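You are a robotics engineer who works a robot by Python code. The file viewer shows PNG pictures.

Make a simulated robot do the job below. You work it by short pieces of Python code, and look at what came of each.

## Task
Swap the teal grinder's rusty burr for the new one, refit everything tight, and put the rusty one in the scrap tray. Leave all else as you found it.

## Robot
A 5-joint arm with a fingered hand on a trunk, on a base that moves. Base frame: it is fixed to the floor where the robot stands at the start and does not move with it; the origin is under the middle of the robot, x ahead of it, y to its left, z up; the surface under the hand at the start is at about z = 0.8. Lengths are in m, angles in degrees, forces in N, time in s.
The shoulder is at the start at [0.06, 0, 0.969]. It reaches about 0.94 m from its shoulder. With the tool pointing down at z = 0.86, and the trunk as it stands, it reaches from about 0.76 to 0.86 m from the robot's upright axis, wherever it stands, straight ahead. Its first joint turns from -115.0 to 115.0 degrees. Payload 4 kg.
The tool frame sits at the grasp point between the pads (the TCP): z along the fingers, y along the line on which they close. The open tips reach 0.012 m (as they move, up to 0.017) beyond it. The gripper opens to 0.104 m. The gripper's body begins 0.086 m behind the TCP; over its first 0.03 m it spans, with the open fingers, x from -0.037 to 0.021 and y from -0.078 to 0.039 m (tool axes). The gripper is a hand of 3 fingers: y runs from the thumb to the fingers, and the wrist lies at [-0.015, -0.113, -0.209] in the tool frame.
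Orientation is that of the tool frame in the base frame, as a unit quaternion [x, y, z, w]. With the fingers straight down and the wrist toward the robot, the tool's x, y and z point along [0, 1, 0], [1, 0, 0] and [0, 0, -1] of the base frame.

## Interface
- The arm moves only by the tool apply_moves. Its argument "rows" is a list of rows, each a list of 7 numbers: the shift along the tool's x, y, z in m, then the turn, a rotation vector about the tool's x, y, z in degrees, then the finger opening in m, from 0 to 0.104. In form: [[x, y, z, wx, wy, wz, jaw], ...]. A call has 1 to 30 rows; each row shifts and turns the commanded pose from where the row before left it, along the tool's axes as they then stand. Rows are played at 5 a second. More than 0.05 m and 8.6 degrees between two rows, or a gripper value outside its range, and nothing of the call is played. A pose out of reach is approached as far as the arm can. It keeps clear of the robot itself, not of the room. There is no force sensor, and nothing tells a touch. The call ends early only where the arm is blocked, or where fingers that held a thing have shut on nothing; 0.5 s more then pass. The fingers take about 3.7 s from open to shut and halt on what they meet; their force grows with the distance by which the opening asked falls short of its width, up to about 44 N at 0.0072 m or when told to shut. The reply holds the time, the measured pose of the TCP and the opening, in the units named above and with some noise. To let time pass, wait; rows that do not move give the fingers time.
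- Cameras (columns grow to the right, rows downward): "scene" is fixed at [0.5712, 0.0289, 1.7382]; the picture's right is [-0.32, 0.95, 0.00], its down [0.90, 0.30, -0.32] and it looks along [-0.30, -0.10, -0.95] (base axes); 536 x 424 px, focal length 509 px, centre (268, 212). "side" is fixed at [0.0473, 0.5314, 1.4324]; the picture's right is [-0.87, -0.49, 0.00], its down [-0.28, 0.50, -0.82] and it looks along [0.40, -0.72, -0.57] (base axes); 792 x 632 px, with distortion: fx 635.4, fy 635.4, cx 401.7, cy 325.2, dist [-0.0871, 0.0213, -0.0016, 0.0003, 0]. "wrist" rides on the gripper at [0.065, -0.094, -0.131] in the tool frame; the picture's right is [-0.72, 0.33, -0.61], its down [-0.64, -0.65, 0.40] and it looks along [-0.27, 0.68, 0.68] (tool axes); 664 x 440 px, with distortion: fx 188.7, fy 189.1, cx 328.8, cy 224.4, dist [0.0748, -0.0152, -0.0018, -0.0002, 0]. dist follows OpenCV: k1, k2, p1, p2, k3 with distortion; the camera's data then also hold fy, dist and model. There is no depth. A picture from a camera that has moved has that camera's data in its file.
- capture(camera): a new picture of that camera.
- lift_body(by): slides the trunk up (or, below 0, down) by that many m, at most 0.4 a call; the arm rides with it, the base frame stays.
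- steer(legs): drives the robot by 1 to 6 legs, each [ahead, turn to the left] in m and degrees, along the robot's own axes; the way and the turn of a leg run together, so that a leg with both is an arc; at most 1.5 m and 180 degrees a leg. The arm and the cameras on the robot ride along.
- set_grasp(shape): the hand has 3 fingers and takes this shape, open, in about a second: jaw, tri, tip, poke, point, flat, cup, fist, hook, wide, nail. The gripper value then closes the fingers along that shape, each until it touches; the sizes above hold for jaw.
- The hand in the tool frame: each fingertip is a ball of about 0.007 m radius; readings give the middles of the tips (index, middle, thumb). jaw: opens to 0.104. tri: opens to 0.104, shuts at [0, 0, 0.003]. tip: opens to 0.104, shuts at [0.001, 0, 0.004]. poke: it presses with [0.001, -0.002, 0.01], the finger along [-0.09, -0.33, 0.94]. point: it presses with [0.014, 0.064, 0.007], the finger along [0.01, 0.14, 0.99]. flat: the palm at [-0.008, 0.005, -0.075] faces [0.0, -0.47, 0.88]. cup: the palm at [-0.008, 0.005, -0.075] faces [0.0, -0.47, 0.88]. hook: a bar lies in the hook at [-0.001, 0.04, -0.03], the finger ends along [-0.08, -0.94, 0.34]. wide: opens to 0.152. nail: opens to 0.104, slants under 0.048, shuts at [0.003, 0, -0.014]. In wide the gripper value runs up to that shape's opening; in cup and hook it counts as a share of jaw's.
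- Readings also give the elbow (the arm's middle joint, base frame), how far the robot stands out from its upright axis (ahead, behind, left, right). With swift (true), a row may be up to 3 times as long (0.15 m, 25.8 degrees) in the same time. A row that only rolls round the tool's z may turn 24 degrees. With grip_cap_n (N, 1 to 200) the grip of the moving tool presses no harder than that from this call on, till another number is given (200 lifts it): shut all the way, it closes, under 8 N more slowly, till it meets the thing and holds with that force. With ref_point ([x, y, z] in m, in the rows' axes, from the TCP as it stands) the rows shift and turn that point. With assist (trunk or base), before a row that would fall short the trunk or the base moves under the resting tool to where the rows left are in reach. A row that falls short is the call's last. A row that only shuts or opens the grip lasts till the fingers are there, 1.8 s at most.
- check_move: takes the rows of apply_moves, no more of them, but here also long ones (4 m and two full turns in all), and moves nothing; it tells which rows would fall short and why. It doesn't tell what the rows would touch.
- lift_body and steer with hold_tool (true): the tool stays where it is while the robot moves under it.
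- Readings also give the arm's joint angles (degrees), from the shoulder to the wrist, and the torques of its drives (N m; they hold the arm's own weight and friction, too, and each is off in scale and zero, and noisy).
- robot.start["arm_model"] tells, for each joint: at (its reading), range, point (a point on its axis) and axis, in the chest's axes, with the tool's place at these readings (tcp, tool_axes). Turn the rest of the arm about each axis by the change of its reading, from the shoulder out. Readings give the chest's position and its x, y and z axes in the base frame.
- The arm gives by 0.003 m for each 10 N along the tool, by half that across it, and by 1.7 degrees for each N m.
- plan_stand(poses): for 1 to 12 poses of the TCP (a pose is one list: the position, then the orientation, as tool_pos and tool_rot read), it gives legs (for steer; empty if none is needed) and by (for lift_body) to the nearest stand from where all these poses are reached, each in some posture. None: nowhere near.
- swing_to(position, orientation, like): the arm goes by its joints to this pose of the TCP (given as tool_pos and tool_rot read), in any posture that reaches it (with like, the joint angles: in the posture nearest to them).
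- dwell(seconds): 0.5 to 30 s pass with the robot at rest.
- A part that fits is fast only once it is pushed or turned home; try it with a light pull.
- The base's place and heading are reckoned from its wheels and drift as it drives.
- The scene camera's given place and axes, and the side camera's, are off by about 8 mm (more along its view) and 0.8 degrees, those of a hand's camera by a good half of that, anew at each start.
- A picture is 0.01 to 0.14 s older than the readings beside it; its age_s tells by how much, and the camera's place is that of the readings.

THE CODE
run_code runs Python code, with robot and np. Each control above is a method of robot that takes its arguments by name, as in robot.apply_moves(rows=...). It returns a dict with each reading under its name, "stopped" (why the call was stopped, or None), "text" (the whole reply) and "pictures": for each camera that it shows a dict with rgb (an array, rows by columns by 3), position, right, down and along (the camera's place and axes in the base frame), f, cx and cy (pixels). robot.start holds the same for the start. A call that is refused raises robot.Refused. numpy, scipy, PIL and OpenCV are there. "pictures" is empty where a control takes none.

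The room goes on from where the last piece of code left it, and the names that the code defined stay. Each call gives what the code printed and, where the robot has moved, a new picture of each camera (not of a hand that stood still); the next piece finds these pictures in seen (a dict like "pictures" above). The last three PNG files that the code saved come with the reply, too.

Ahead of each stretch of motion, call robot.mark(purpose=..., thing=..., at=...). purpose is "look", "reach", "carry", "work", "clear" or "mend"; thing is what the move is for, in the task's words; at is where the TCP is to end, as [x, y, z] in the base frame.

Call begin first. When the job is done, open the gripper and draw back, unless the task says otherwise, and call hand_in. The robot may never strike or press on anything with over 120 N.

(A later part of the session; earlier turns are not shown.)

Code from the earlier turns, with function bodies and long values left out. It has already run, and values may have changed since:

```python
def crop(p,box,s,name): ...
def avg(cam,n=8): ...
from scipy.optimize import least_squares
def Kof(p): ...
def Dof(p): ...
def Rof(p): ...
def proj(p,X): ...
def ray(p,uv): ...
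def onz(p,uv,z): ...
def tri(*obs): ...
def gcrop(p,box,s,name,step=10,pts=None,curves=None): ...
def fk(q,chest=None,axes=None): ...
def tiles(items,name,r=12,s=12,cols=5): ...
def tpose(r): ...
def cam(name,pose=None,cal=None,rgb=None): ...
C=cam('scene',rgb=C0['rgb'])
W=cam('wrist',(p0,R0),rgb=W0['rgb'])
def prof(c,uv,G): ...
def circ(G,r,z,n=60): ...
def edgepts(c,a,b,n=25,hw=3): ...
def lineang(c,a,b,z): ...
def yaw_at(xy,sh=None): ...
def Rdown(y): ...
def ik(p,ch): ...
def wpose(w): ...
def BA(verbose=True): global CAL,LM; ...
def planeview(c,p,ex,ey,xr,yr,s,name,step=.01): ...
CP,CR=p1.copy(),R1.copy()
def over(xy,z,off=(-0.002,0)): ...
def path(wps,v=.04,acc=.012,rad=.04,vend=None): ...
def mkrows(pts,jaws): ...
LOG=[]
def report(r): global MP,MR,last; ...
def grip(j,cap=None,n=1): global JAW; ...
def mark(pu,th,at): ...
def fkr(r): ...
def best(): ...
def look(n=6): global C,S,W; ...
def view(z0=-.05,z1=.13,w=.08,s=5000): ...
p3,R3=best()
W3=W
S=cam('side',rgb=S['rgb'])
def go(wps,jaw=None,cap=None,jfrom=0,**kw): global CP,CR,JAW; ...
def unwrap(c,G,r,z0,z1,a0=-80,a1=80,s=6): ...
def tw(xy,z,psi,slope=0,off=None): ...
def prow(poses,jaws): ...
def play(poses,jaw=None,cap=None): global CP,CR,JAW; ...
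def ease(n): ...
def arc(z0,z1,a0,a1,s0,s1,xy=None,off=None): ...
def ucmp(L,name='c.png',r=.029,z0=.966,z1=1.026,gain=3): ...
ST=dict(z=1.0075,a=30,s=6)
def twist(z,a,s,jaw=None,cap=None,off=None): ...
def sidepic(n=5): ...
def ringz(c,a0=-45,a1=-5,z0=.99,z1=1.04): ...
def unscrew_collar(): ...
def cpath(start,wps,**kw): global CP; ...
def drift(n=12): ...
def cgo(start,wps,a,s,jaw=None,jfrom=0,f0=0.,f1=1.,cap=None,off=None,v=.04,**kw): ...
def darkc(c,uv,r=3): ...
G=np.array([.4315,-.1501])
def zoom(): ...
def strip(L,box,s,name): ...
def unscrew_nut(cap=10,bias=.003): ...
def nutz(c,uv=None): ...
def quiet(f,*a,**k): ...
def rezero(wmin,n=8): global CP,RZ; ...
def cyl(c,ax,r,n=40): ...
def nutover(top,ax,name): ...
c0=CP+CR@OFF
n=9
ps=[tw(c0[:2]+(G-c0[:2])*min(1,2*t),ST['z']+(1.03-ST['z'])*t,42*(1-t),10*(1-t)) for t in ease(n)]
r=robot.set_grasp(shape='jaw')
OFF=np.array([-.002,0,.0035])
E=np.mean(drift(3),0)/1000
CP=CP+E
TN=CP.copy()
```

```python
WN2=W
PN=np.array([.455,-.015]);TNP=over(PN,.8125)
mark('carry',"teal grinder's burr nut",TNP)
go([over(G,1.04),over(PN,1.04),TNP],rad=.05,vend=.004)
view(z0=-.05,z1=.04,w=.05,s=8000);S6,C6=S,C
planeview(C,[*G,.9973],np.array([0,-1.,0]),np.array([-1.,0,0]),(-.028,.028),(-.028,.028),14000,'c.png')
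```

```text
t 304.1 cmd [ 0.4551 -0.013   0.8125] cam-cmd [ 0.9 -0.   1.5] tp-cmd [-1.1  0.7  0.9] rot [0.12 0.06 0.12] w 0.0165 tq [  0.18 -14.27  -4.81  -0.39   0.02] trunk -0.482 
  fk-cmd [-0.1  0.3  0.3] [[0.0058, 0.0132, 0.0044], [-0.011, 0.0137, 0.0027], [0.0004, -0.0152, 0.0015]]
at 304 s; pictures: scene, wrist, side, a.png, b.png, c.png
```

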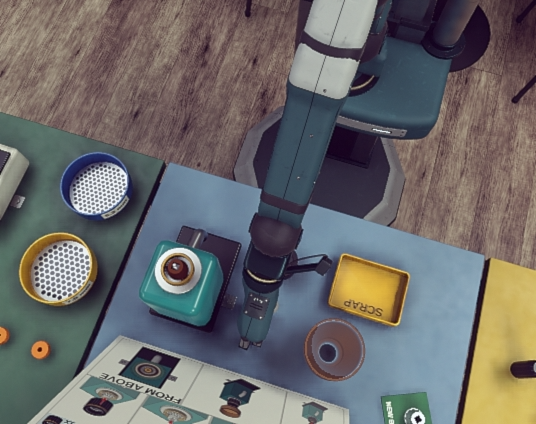

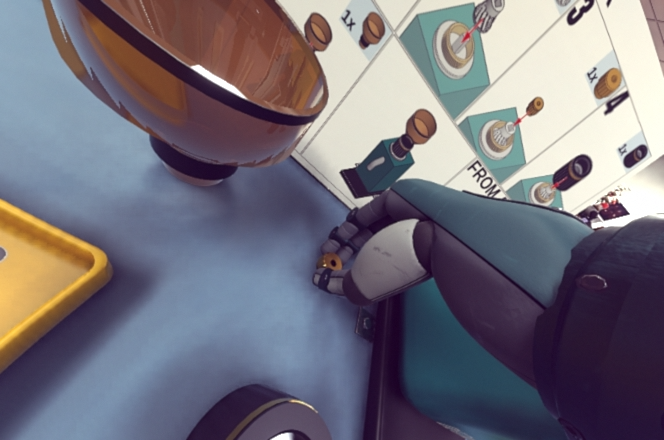

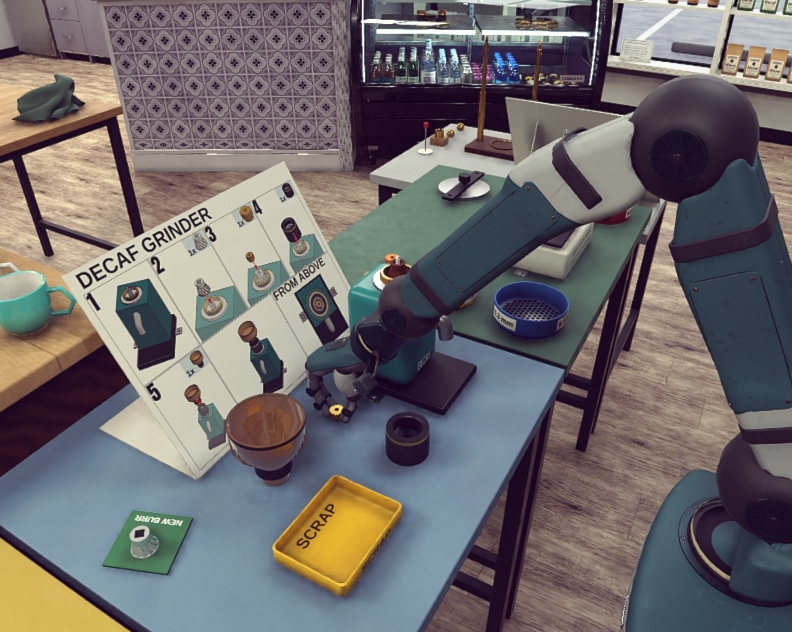

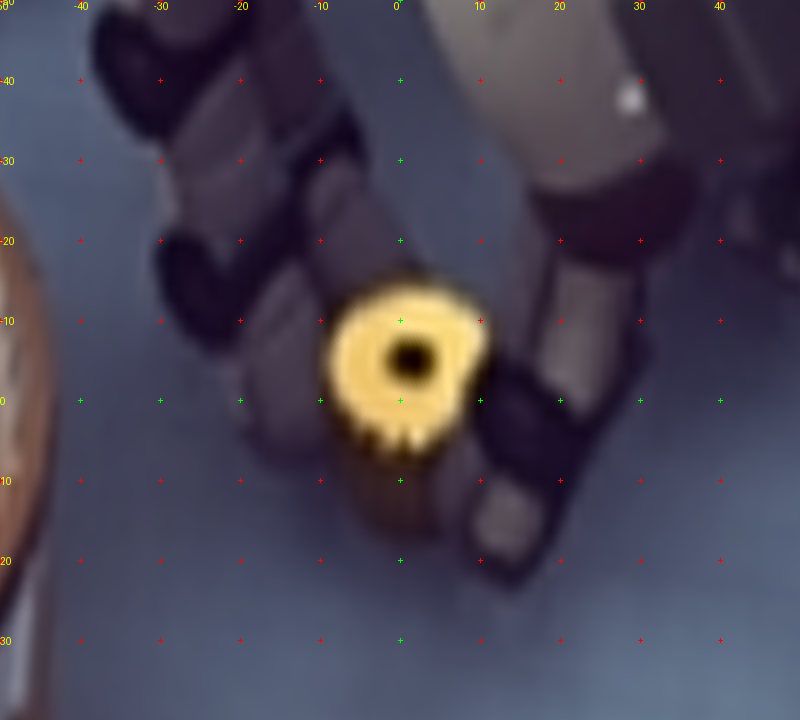

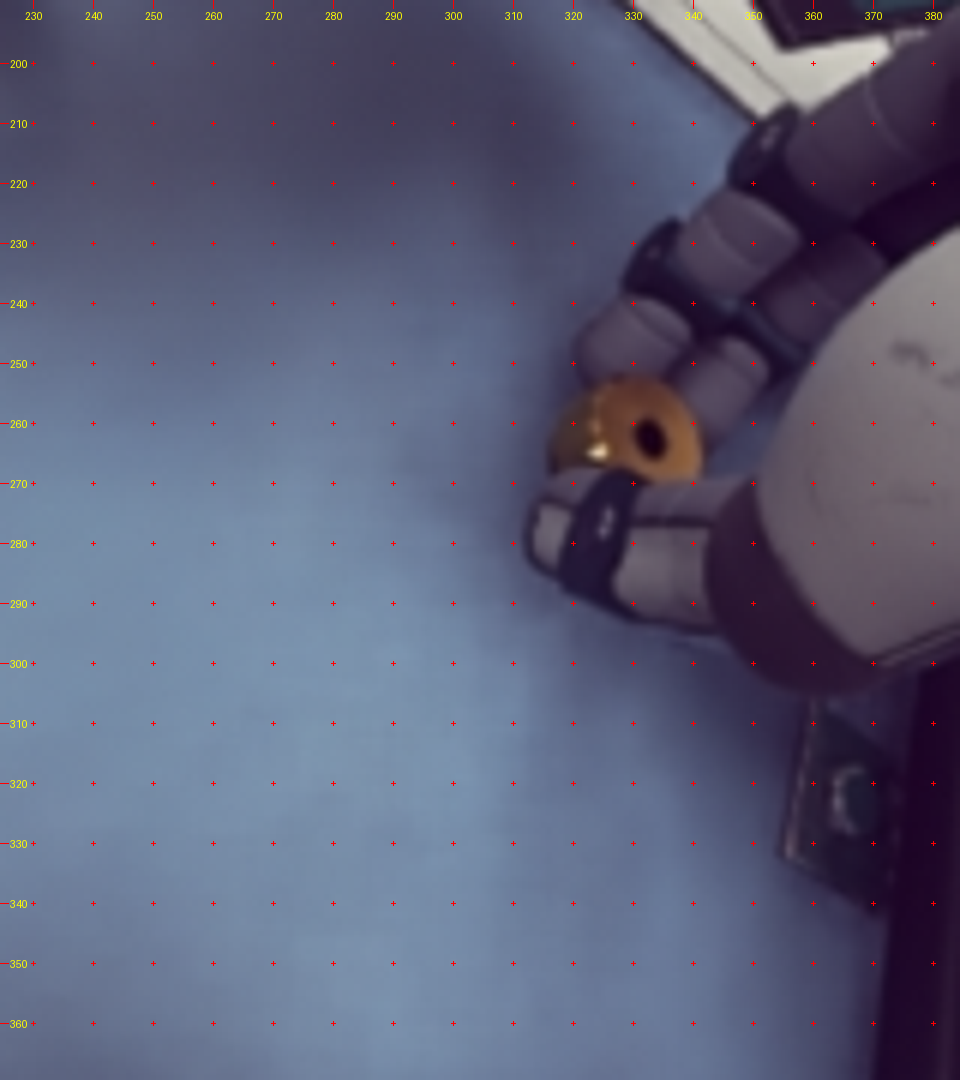

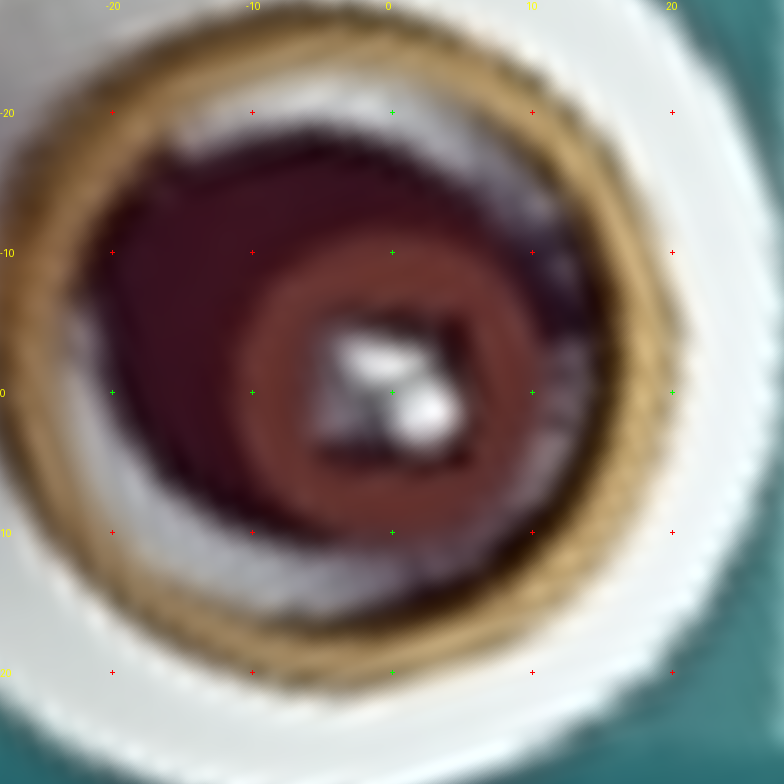

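```python
mark('clear',"teal grinder's burr nut",TNP+[0,0,.04]);grip(.034);look();WNP=W
TB=over(G,.9955)
mark('reach',"rusty burr",TB)
go([over(PN,1.04),over(G,1.04),TB],rad=.05,vend=.005)
zoom().save('a.png');WB0=W;SB0=S;PB0=best()
```

```text
t 305.2 cmd [ 0.4551 -0.013   0.8125] cam-cmd [-0.9 -0.4  0.7] tp-cmd [-0.3 -1.2  0.6] rot [0.18 0.08 0.06] w 0.0339 tq [  0.05 -15.64  -5.82  -0.49   0.02] trunk -0.482 
[[0.006, 0.0241, 0.0046], [-0.0114, 0.0241, 0.0036], [-0.0013, -0.0244, 0.0035]]
t 308.6 cmd [ 0.4321 -0.1482  0.9955] cam-cmd [-0.2 -0.7  0.8] tp-cmd [-0.2  1.3  0.2] rot [0.06 0.1  0.11] w 0.0338 tq [  0.25 -12.16  -7.25  -0.57   0.01] trunk -0.482 
  fk-cmd [0.4 0.5 0.6] [[0.006, 0.0241, 0.0046], [-0.0114, 0.0241, 0.0036], [-0.0013, -0.0244, 0.0035]]
at 309 s; pictures: scene, wrist, side, a.png
```

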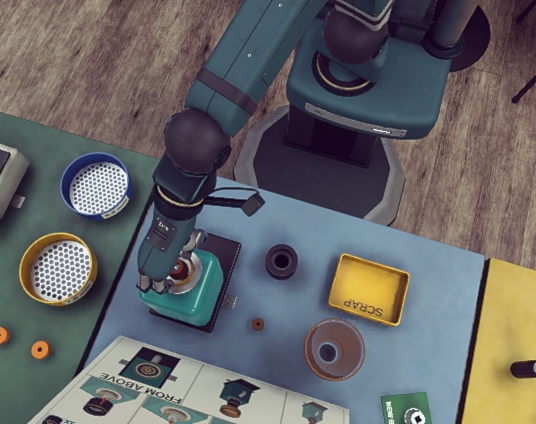

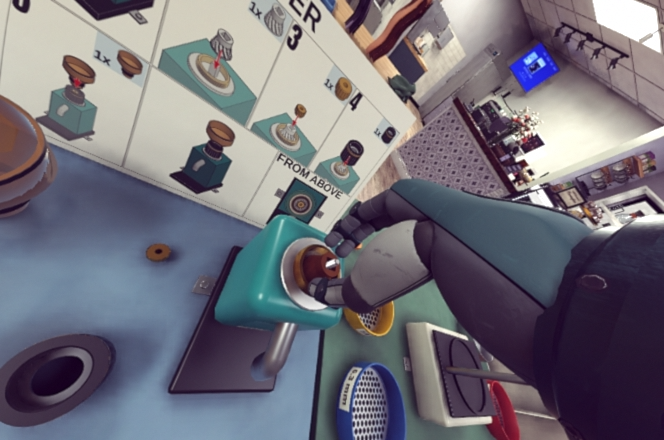

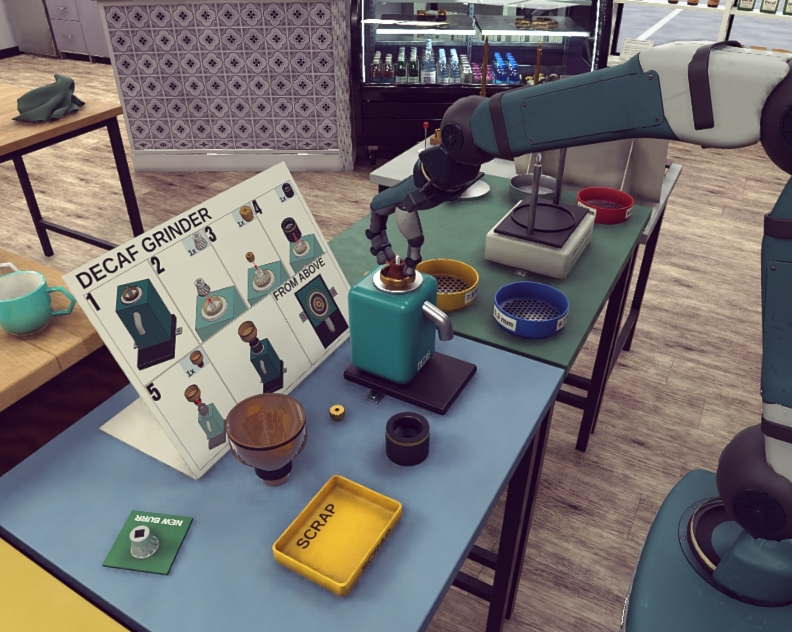

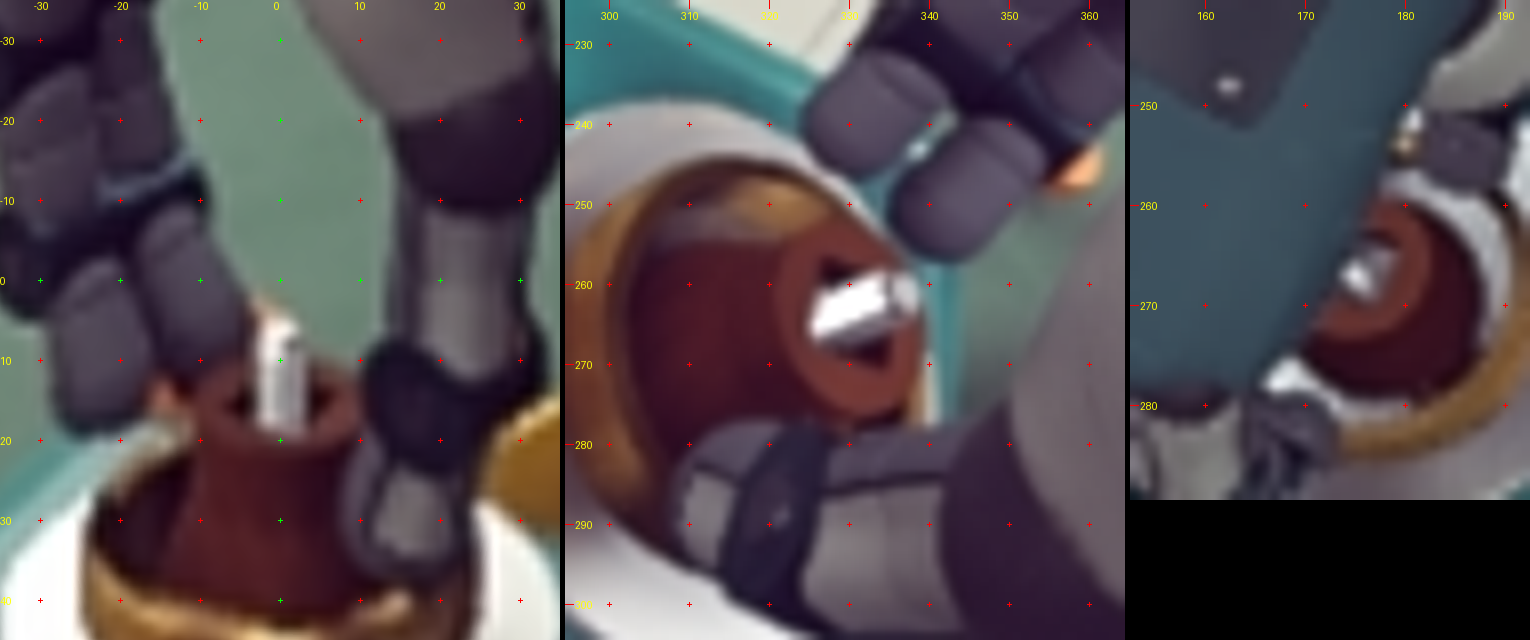

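```python
grip(.008,cap=14);zoom().save('a.png');WB1=W
mark('carry',"rusty burr",TB+[0,0,.008])
go([TB+[0,0,.008]],v=.003);zoom().save('b.png');WB2=W;PB2=best();SB2=S
```

```text
t 309.9 cmd [ 0.4321 -0.1482  0.9955] cam-cmd [-0.2 -0.6  0.8] tp-cmd [-0.3  1.4  0.3] rot [0.04 0.09 0.11] w 0.0154 tq [  0.07 -12.82  -7.89  -0.67   0.03] trunk -0.482 
[[0.004, 0.0138, 0.0044], [-0.0101, 0.0132, 0.0042], [0.0001, -0.0167, 0.0024]]
t 311.0 cmd [ 0.4321 -0.1482  1.0035] cam-cmd [0.2 0.  0.8] tp-cmd [0.8 0.9 0.6] rot [-0.04  0.21  0.15] w 0.0145 tq [  0.57 -12.5   -8.47  -0.67  -0.01] trunk -0.482 
  fk-cmd [ 0.1  0.6 -0.6] [[0.0063, 0.0129, 0.0039], [-0.0101, 0.0132, 0.0042], [-0.0002, -0.0166, 0.0031]]
at 311 s; pictures: scene, wrist, side, a.png, b.png
```

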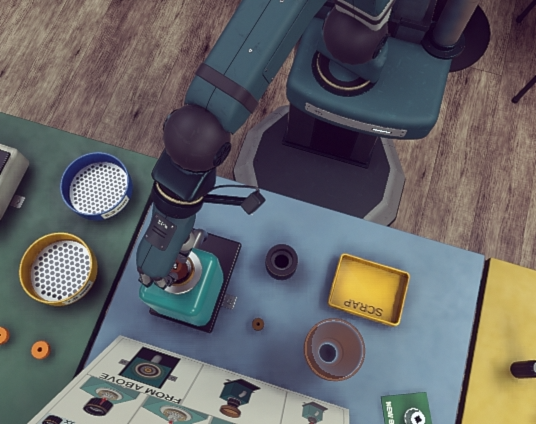

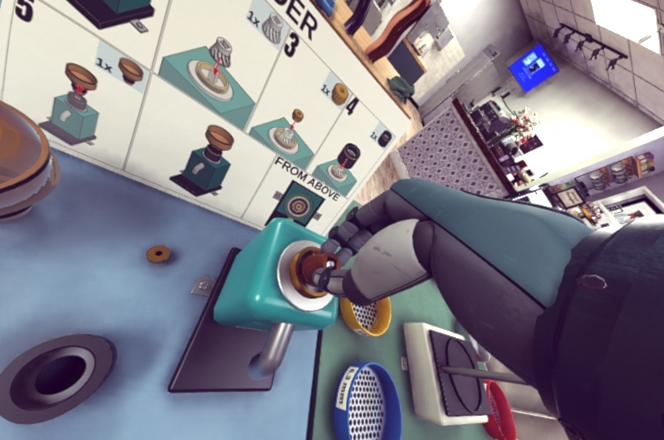

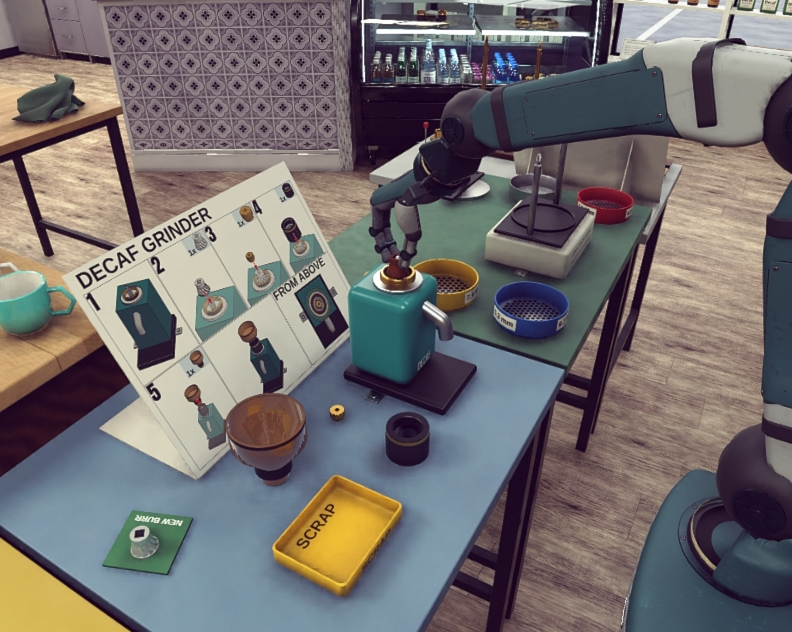

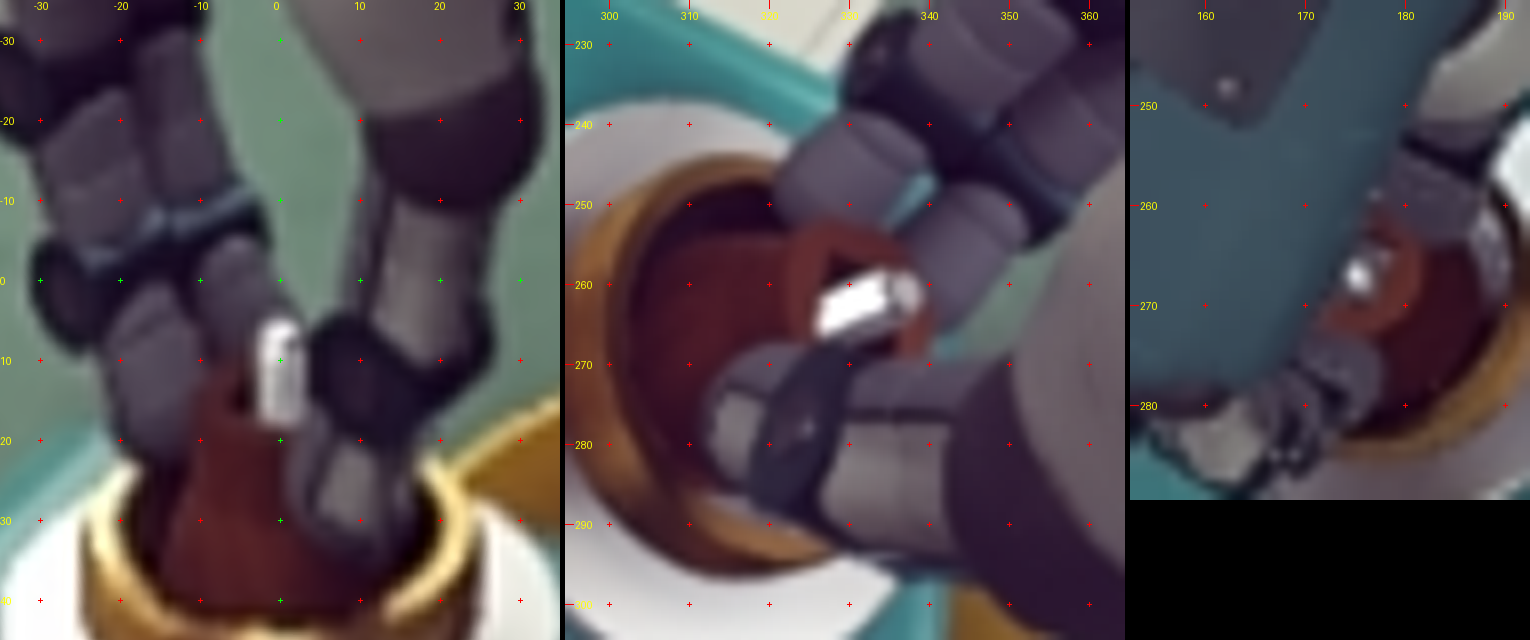

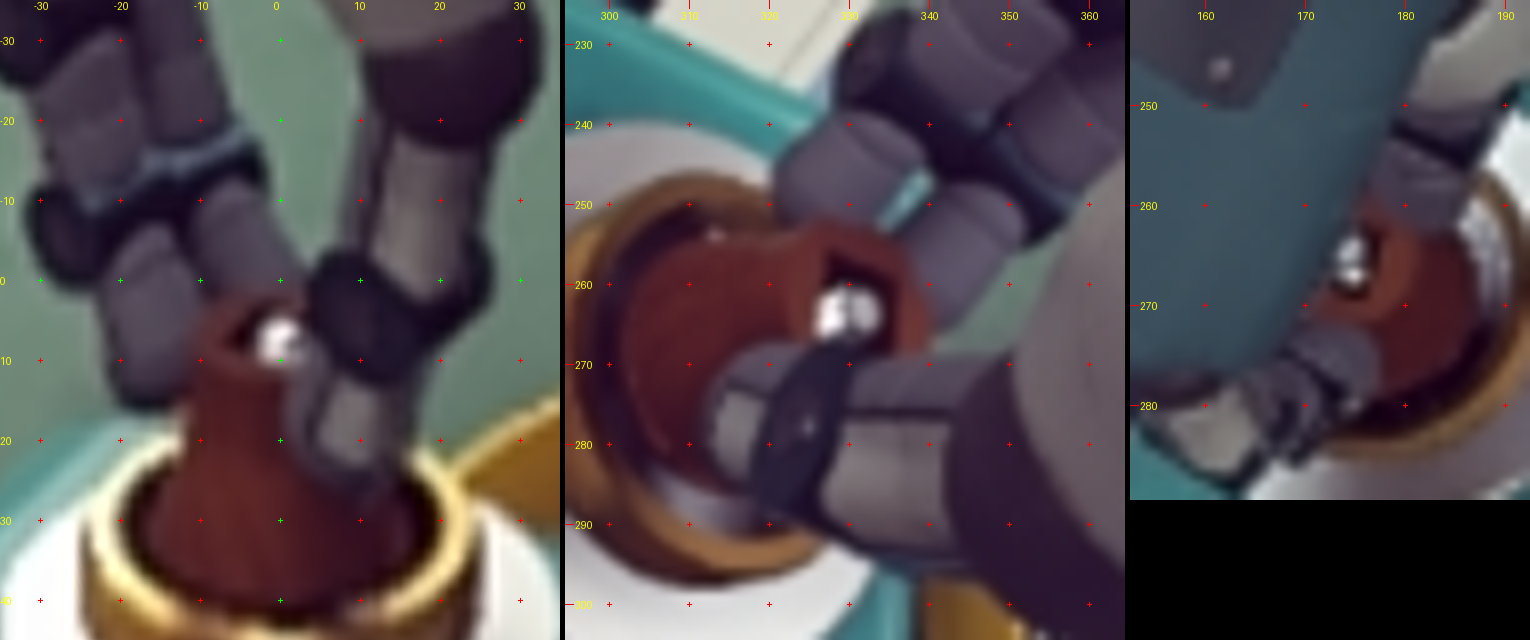

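```python
print([onz(C,uv,.822) for uv in [(340,252),(410,272),(398,326),(326,305)]])
PT=np.array([.335,.168]);TT=over(PT,.829)
mark('carry',"rusty burr",TT)
up=[over(G,z) for z in (1.007,1.012,1.018,1.025,1.033,1.043)]
rest=cpath(up[-1],[over([.425,-.13],1.055),over(PT,1.01),TT],rad=.07,vend=.004)
play([(q,Rdown(yaw_at(q))) for q in up+rest])
view(z0=-.05,z1=.06,w=.06,s=7000);S7,C7=S,C
planeview(C,[*G,.993],np.array([0,-1.,0]),np.array([-1.,0,0]),(-.028,.028),(-.028,.028),14000,'c.png')
```

```text
[array([0.2869, 0.0892, 0.822 ]), array([0.2846, 0.2208, 0.822 ]), array([0.3859, 0.2213, 0.822 ]), array([0.3886, 0.0903, 0.822 ])]
t 316.3 cmd [0.3343 0.1699 0.829 ] cam-cmd [0.  0.4 1.3] tp-cmd [0.1 0.2 1.4] rot [ 0.06 -0.04 -0.23] w 0.014 tq [ -0.03 -11.63  -5.41  -0.6    0.02] trunk -0.482 
  fk-cmd [0.3 1.  0.7] [[0.0063, 0.0129, 0.0039], [-0.0101, 0.0132, 0.0042], [-0.0002, -0.015, 0.0031]]
at 316 s; pictures: scene, wrist, side, a.png, b.png, c.png
```

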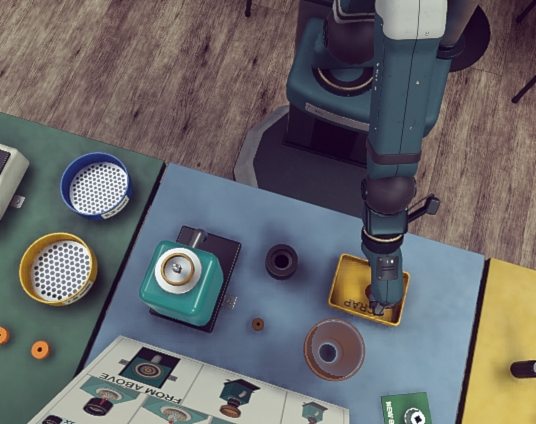

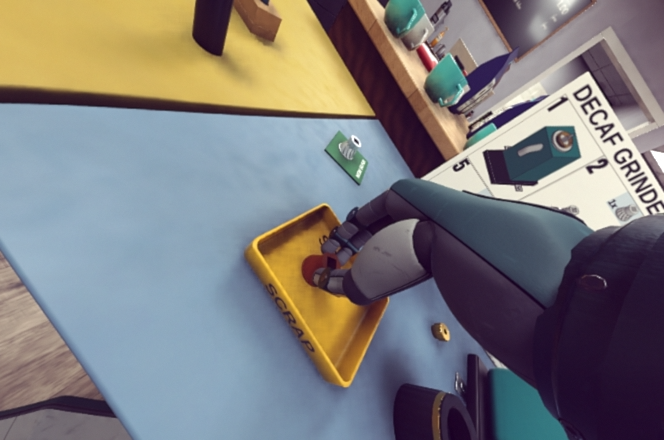

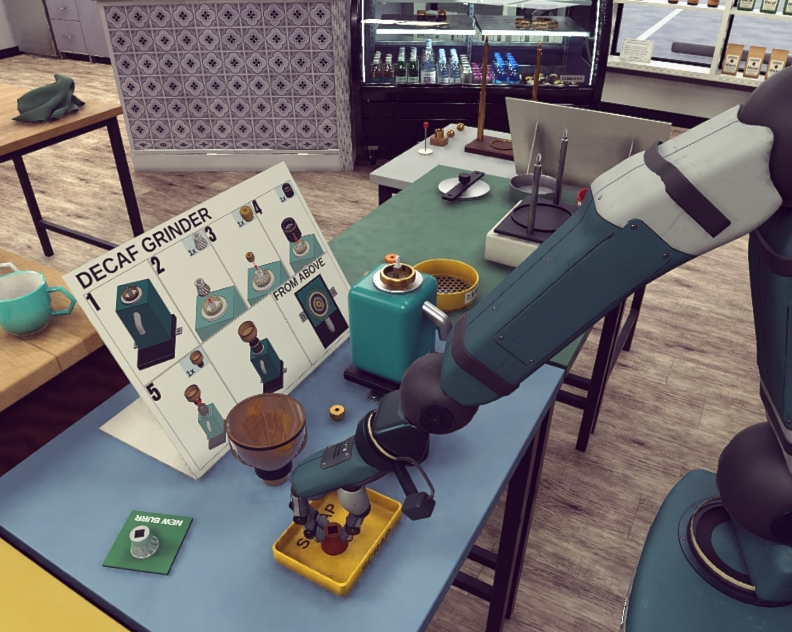

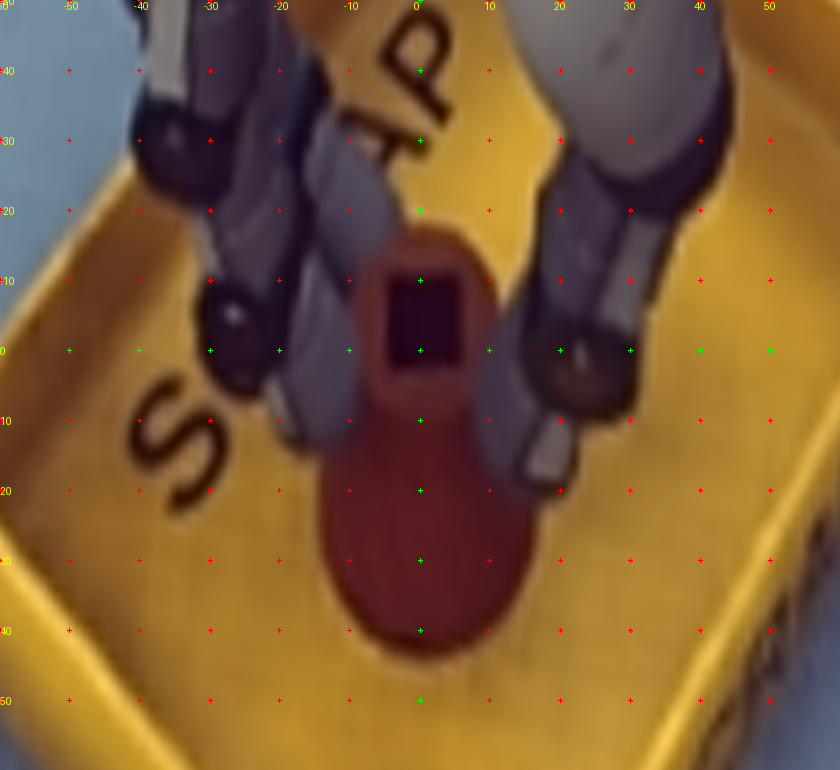

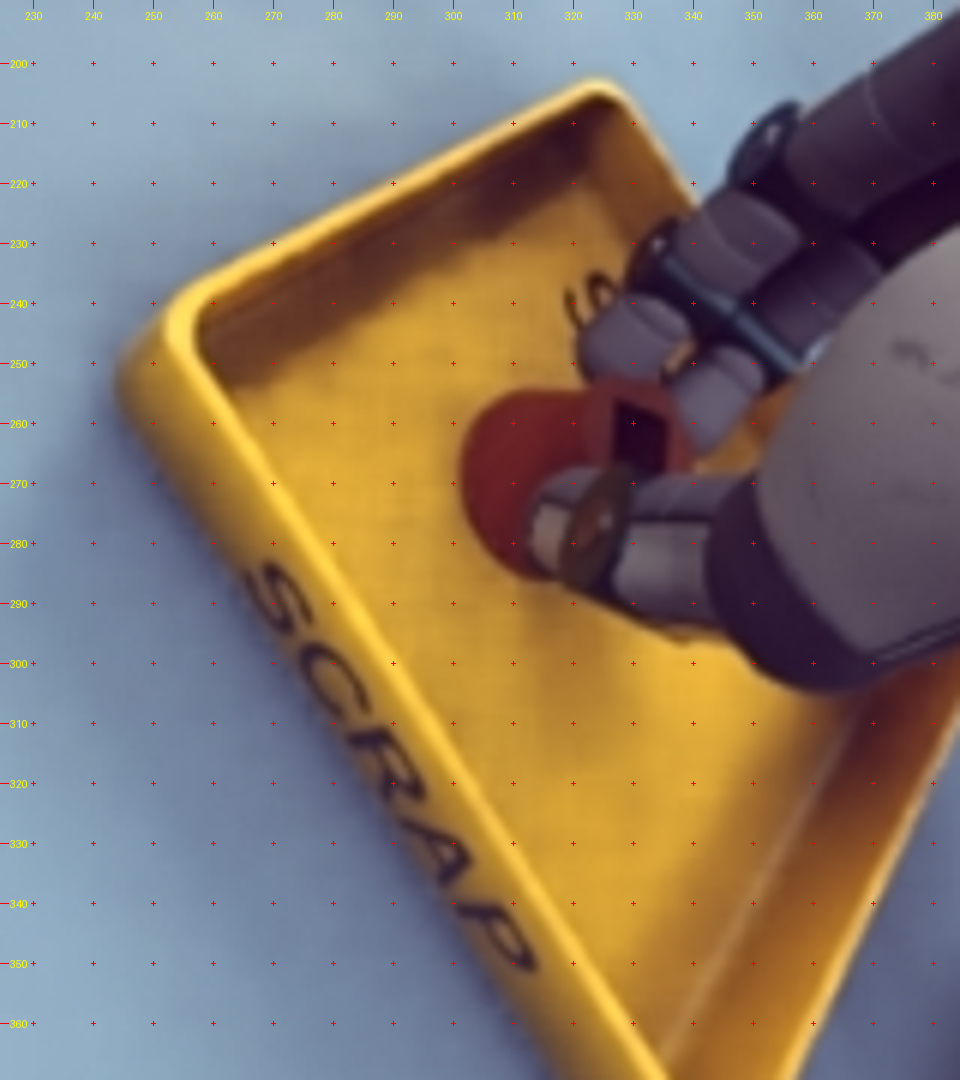

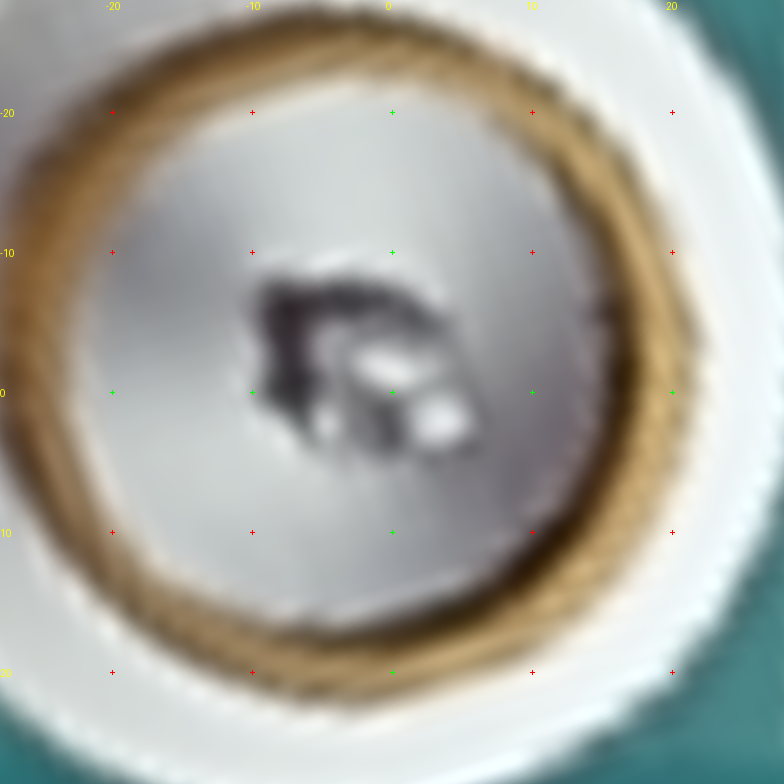

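```python
from scipy.optimize import minimize
def sqfit(c,ctr,a0,rmax=.0088,mask=None):
    u,v=proj(c,ctr)[0];U,V=np.meshgrid(np.arange(int(u)-16,int(u)+17),np.arange(int(v)-16,int(v)+17))
    X=np.array([onz(c,(a,b),ctr[2]) for a,b in zip(U.ravel(),V.ravel())])[:,:2];g=c['rgb'][V.ravel(),U.ravel()].astype(float)@[.4,.5,.1]
    x=np.array([0,0,a0,10.6,.5]);D=(X-ctr[:2])*1000
    for it in range(3):
        m=np.linalg.norm(D-x[:2],axis=1)<rmax*1000
        if mask is not None: m&=mask(U.ravel(),V.ravel())
        def res(x):
            t=np.radians(x[2]);d=(D[m]-x[:2])@np.array([[np.cos(t),-np.sin(t)],[np.sin(t),np.cos(t)]])
            f=np.prod(1/(1+np.exp((np.abs(d)-x[3]/2)/abs(x[4]))),1);A=np.c_[f,1-f];return A@np.linalg.lstsq(A,g[m],rcond=None)[0]-g[m]
        s=least_squares(res,x,loss='soft_l1',f_scale=8);x=s.x
    return np.r_[ctr[:2]+x[:2]/1000,ctr[2]],round(x[2],1),round(x[3],1),round(float(np.std(s.fun)),1)
def hyaw(R): return np.degrees(np.arctan2(R[1,1],R[0,1]))
p,R=best();WB3=W
o=sqfit(S,onz(S,(333.5,528),p[2]+.0025),35);print(o,'hand',hyaw(R),'shaft',o[1]-hyaw(R)+hyaw(PB2[1]))
B=LM['burr'];o=sqfit(S,B,42);print(o,sqfit(cam('wrist',(p3,R3),rgb=W3['rgb']),B,42),'->',o[1]-yaw_at(over(B,.83))+yaw_at(TB))
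mark('clear',"rusty burr",TT+[0,0,.06])
go([TT-[0,0,.0015]]);grip(.036)
CP=CP+[0,.0004,.0005]
mark('reach',"new burr",over(B,.828))
go([over(PT,.9),over(B,.9),over(B,.845)],rad=.05)
view(z0=-.05,z1=.06,w=.06,s=7000)
print(sqfit(S,B,42),proj(W,B))
```

```text
(array([0.3349, 0.1693, 0.8325]), np.float64(40.2), np.float64(10.6), 3.2) hand 20.69077492475474 shaft 1.4885395580400989
(array([0.5248, 0.284 , 0.8292]), np.float64(42.0), np.float64(10.7), 6.8) (array([0.5248, 0.2838, 0.8292]), np.float64(42.7), np.float64(9.6), 11.3) -> 0.015147498494737732
t 316.9 cmd [0.3343 0.1699 0.8275] cam-cmd [-0.6  1.1  3.4] tp-cmd [1.1 0.9 1.7] rot [-0.16 -0.04 -0.26] w 0.0139 tq [-0.23 -9.82 -4.74 -0.29  0.03] trunk -0.482 
  fk-cmd [1.4 0.5 2. ] [[0.0063, 0.0129, 0.0039], [-0.0101, 0.0132, 0.0042], [0.0, -0.016, 0.0029]]
t 318.1 cmd [0.3343 0.1699 0.8275] cam-cmd [-0.3  0.1  1.9] tp-cmd [0.5 0.9 1.2] rot [ 0.03 -0.16 -0.24] w 0.0364 tq [  0.07 -11.49  -5.46  -0.48   0.02] trunk -0.482 
[[0.0054, 0.0248, 0.0047], [-0.011, 0.0253, 0.0041], [-0.0002, -0.0256, 0.0036]]
t 320.8 cmd [0.5239 0.2858 0.845 ] cam-cmd [-0.1 -0.   0.4] tp-cmd [ 0.2 -0.6 -0.1] rot [-0.03 -0.02 -0.03] w 0.0366 tq [  0.16 -21.32  -6.68  -0.55   0.01] trunk -0.482 
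  fk-cmd [ 0.5 -0.1  0.1] [[0.0054, 0.0248, 0.0047], [-0.011, 0.0253, 0.0041], [-0.0002, -0.0256, 0.0036]]
(array([0.5248, 0.2841, 0.8292]), np.float64(42.0), np.float64(10.8), 6.8) [[319.8837 267.2861]]
at 321 s; pictures: scene, wrist, side, a.png, b.png
```

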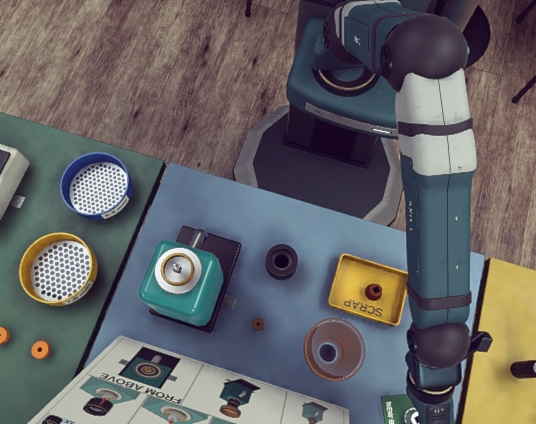

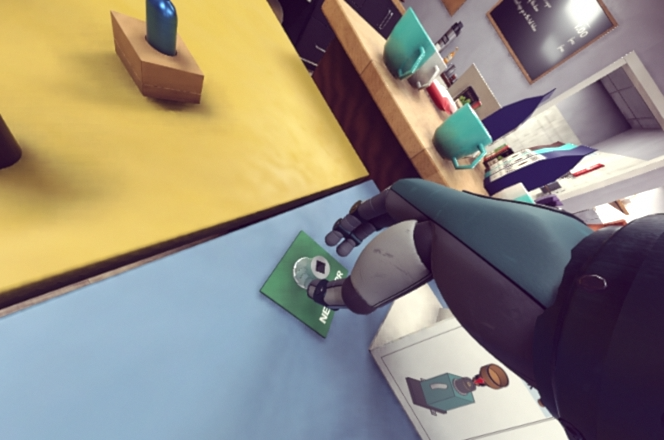

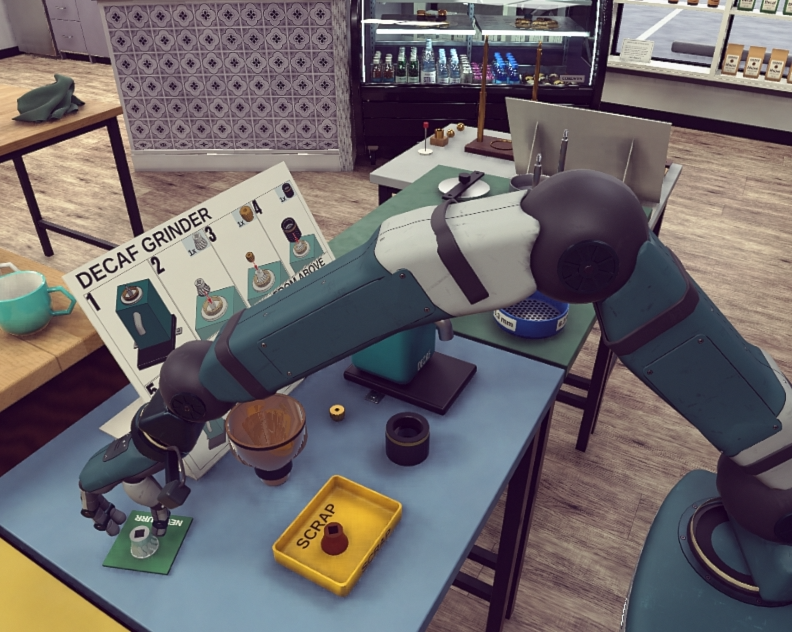

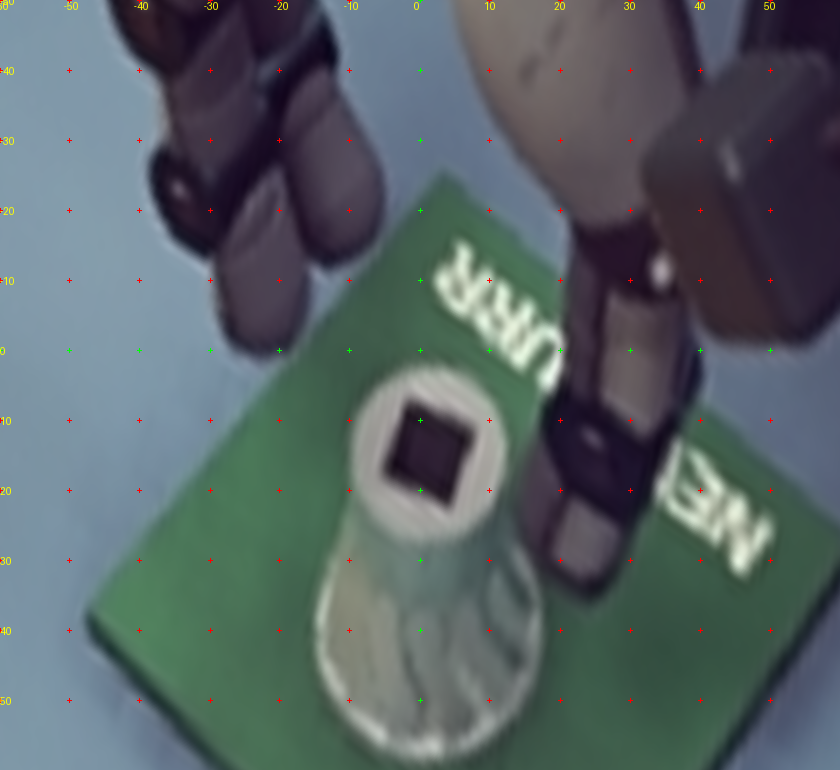

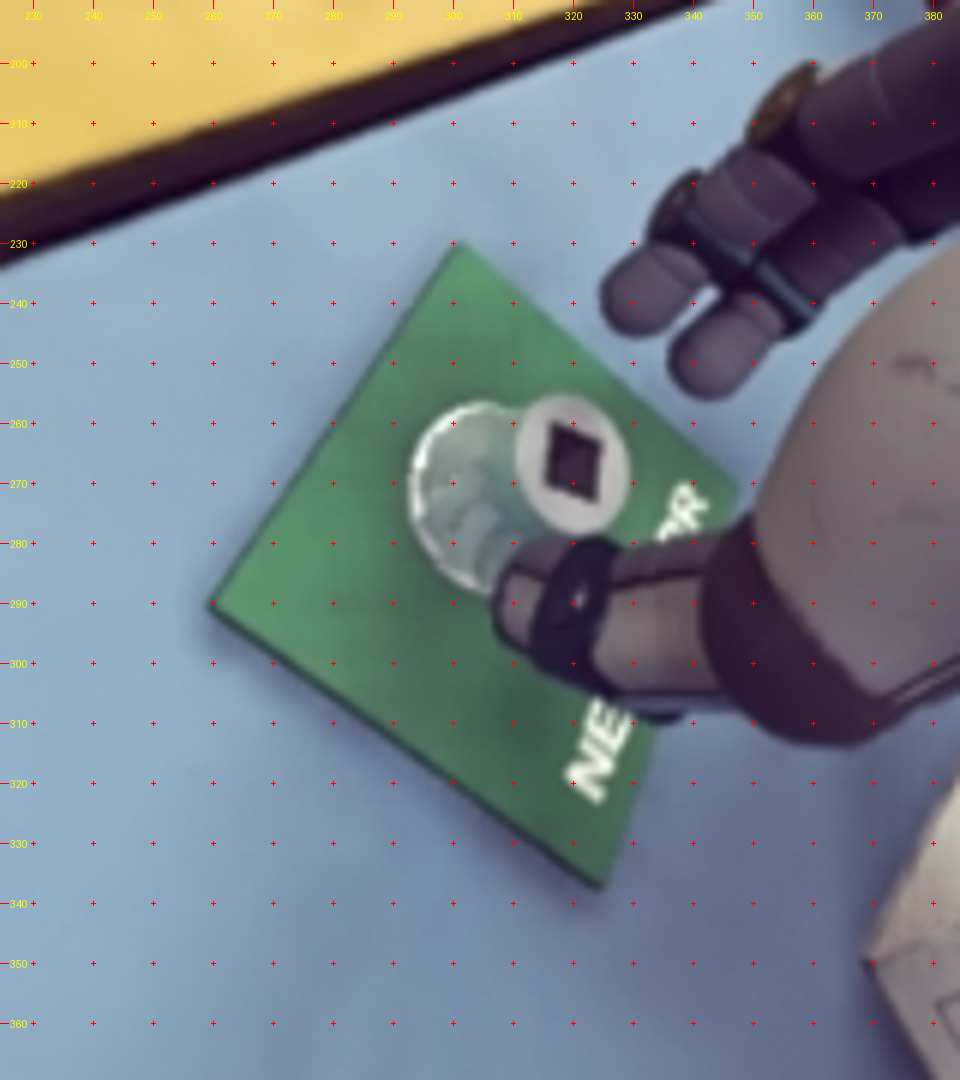

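```python
Bn,e=tri((S,(139,533)),(W,(320.1,266.6)),(cam('scene'),(417.5,418.8)));print(Bn,e,onz(W,(320.1,266.6),.8295))
Bn=(Bn+onz(W,(320.1,266.6),.8295))/2
T=over(Bn,.8288);mark('reach','new burr',T)
go([T]);grip(.008,cap=14)
mark('carry','new burr',over(G,.9955))
go([T+[0,0,.015]])
view(z0=-.05,z1=.06,w=.06,s=7000);p,R=best()
o=sqfit(S,p+R@[-.002,0,-.002],42);print(o,R.T@(o[0]-p),'->',o[1]-hyaw(R)+yaw_at(TB))
strip([WB2,WB3,W],(298,240,350,292),10,'c.png')
```

```text
[0.525  0.2841 0.8293] [array([-0.2,  0. ]), array([-0. ,  0.4]), array([0.1, 0. ])] [0.5251 0.2844 0.8295]
t 321.7 cmd [0.5243 0.2861 0.8288] cam-cmd [-0.5  0.2 -0.1] tp-cmd [0.6 0.6 0.7] rot [-0.03  0.1   0.01] w 0.0366 tq [  0.08 -20.73  -7.02  -0.55   0.03] trunk -0.482 
  fk-cmd [ 0.5 -0.2  0.1] [[0.0054, 0.0248, 0.0047], [-0.011, 0.0253, 0.0041], [-0.0002, -0.0256, 0.0036]]
t 322.8 cmd [0.5243 0.2861 0.8288] cam-cmd [-0.6  0.1 -0.2] tp-cmd [0.5 0.5 0.6] rot [-0.03  0.1   0.01] w 0.0168 tq [  0.07 -21.45  -7.03  -0.44   0.  ] trunk -0.482 
[[0.0071, 0.0152, 0.0025], [-0.0111, 0.0131, 0.0035], [0.0, -0.0142, 0.002]]
t 323.8 cmd [0.5243 0.2861 0.8438] cam-cmd [ 0.  -0.5  1.7] tp-cmd [ 0.1 -0.8  0.2] rot [-0.07  0.05 -0.07] w 0.0162 tq [  0.   -21.34  -7.52  -0.48   0.02] trunk -0.482 
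  fk-cmd [ 0.5 -0.2  0.9] [[0.0074, 0.0136, 0.0034], [-0.0111, 0.0131, 0.0035], [-0.0006, -0.0138, 0.002]]
(array([0.5256, 0.2857, 0.8467]), np.float64(47.8), np.float64(10.5), 8.2) [-0.0005  0.0009 -0.002 ] -> 5.7392300087676205
at 324 s; pictures: scene, wrist, side, a.png, b.png, c.png
```

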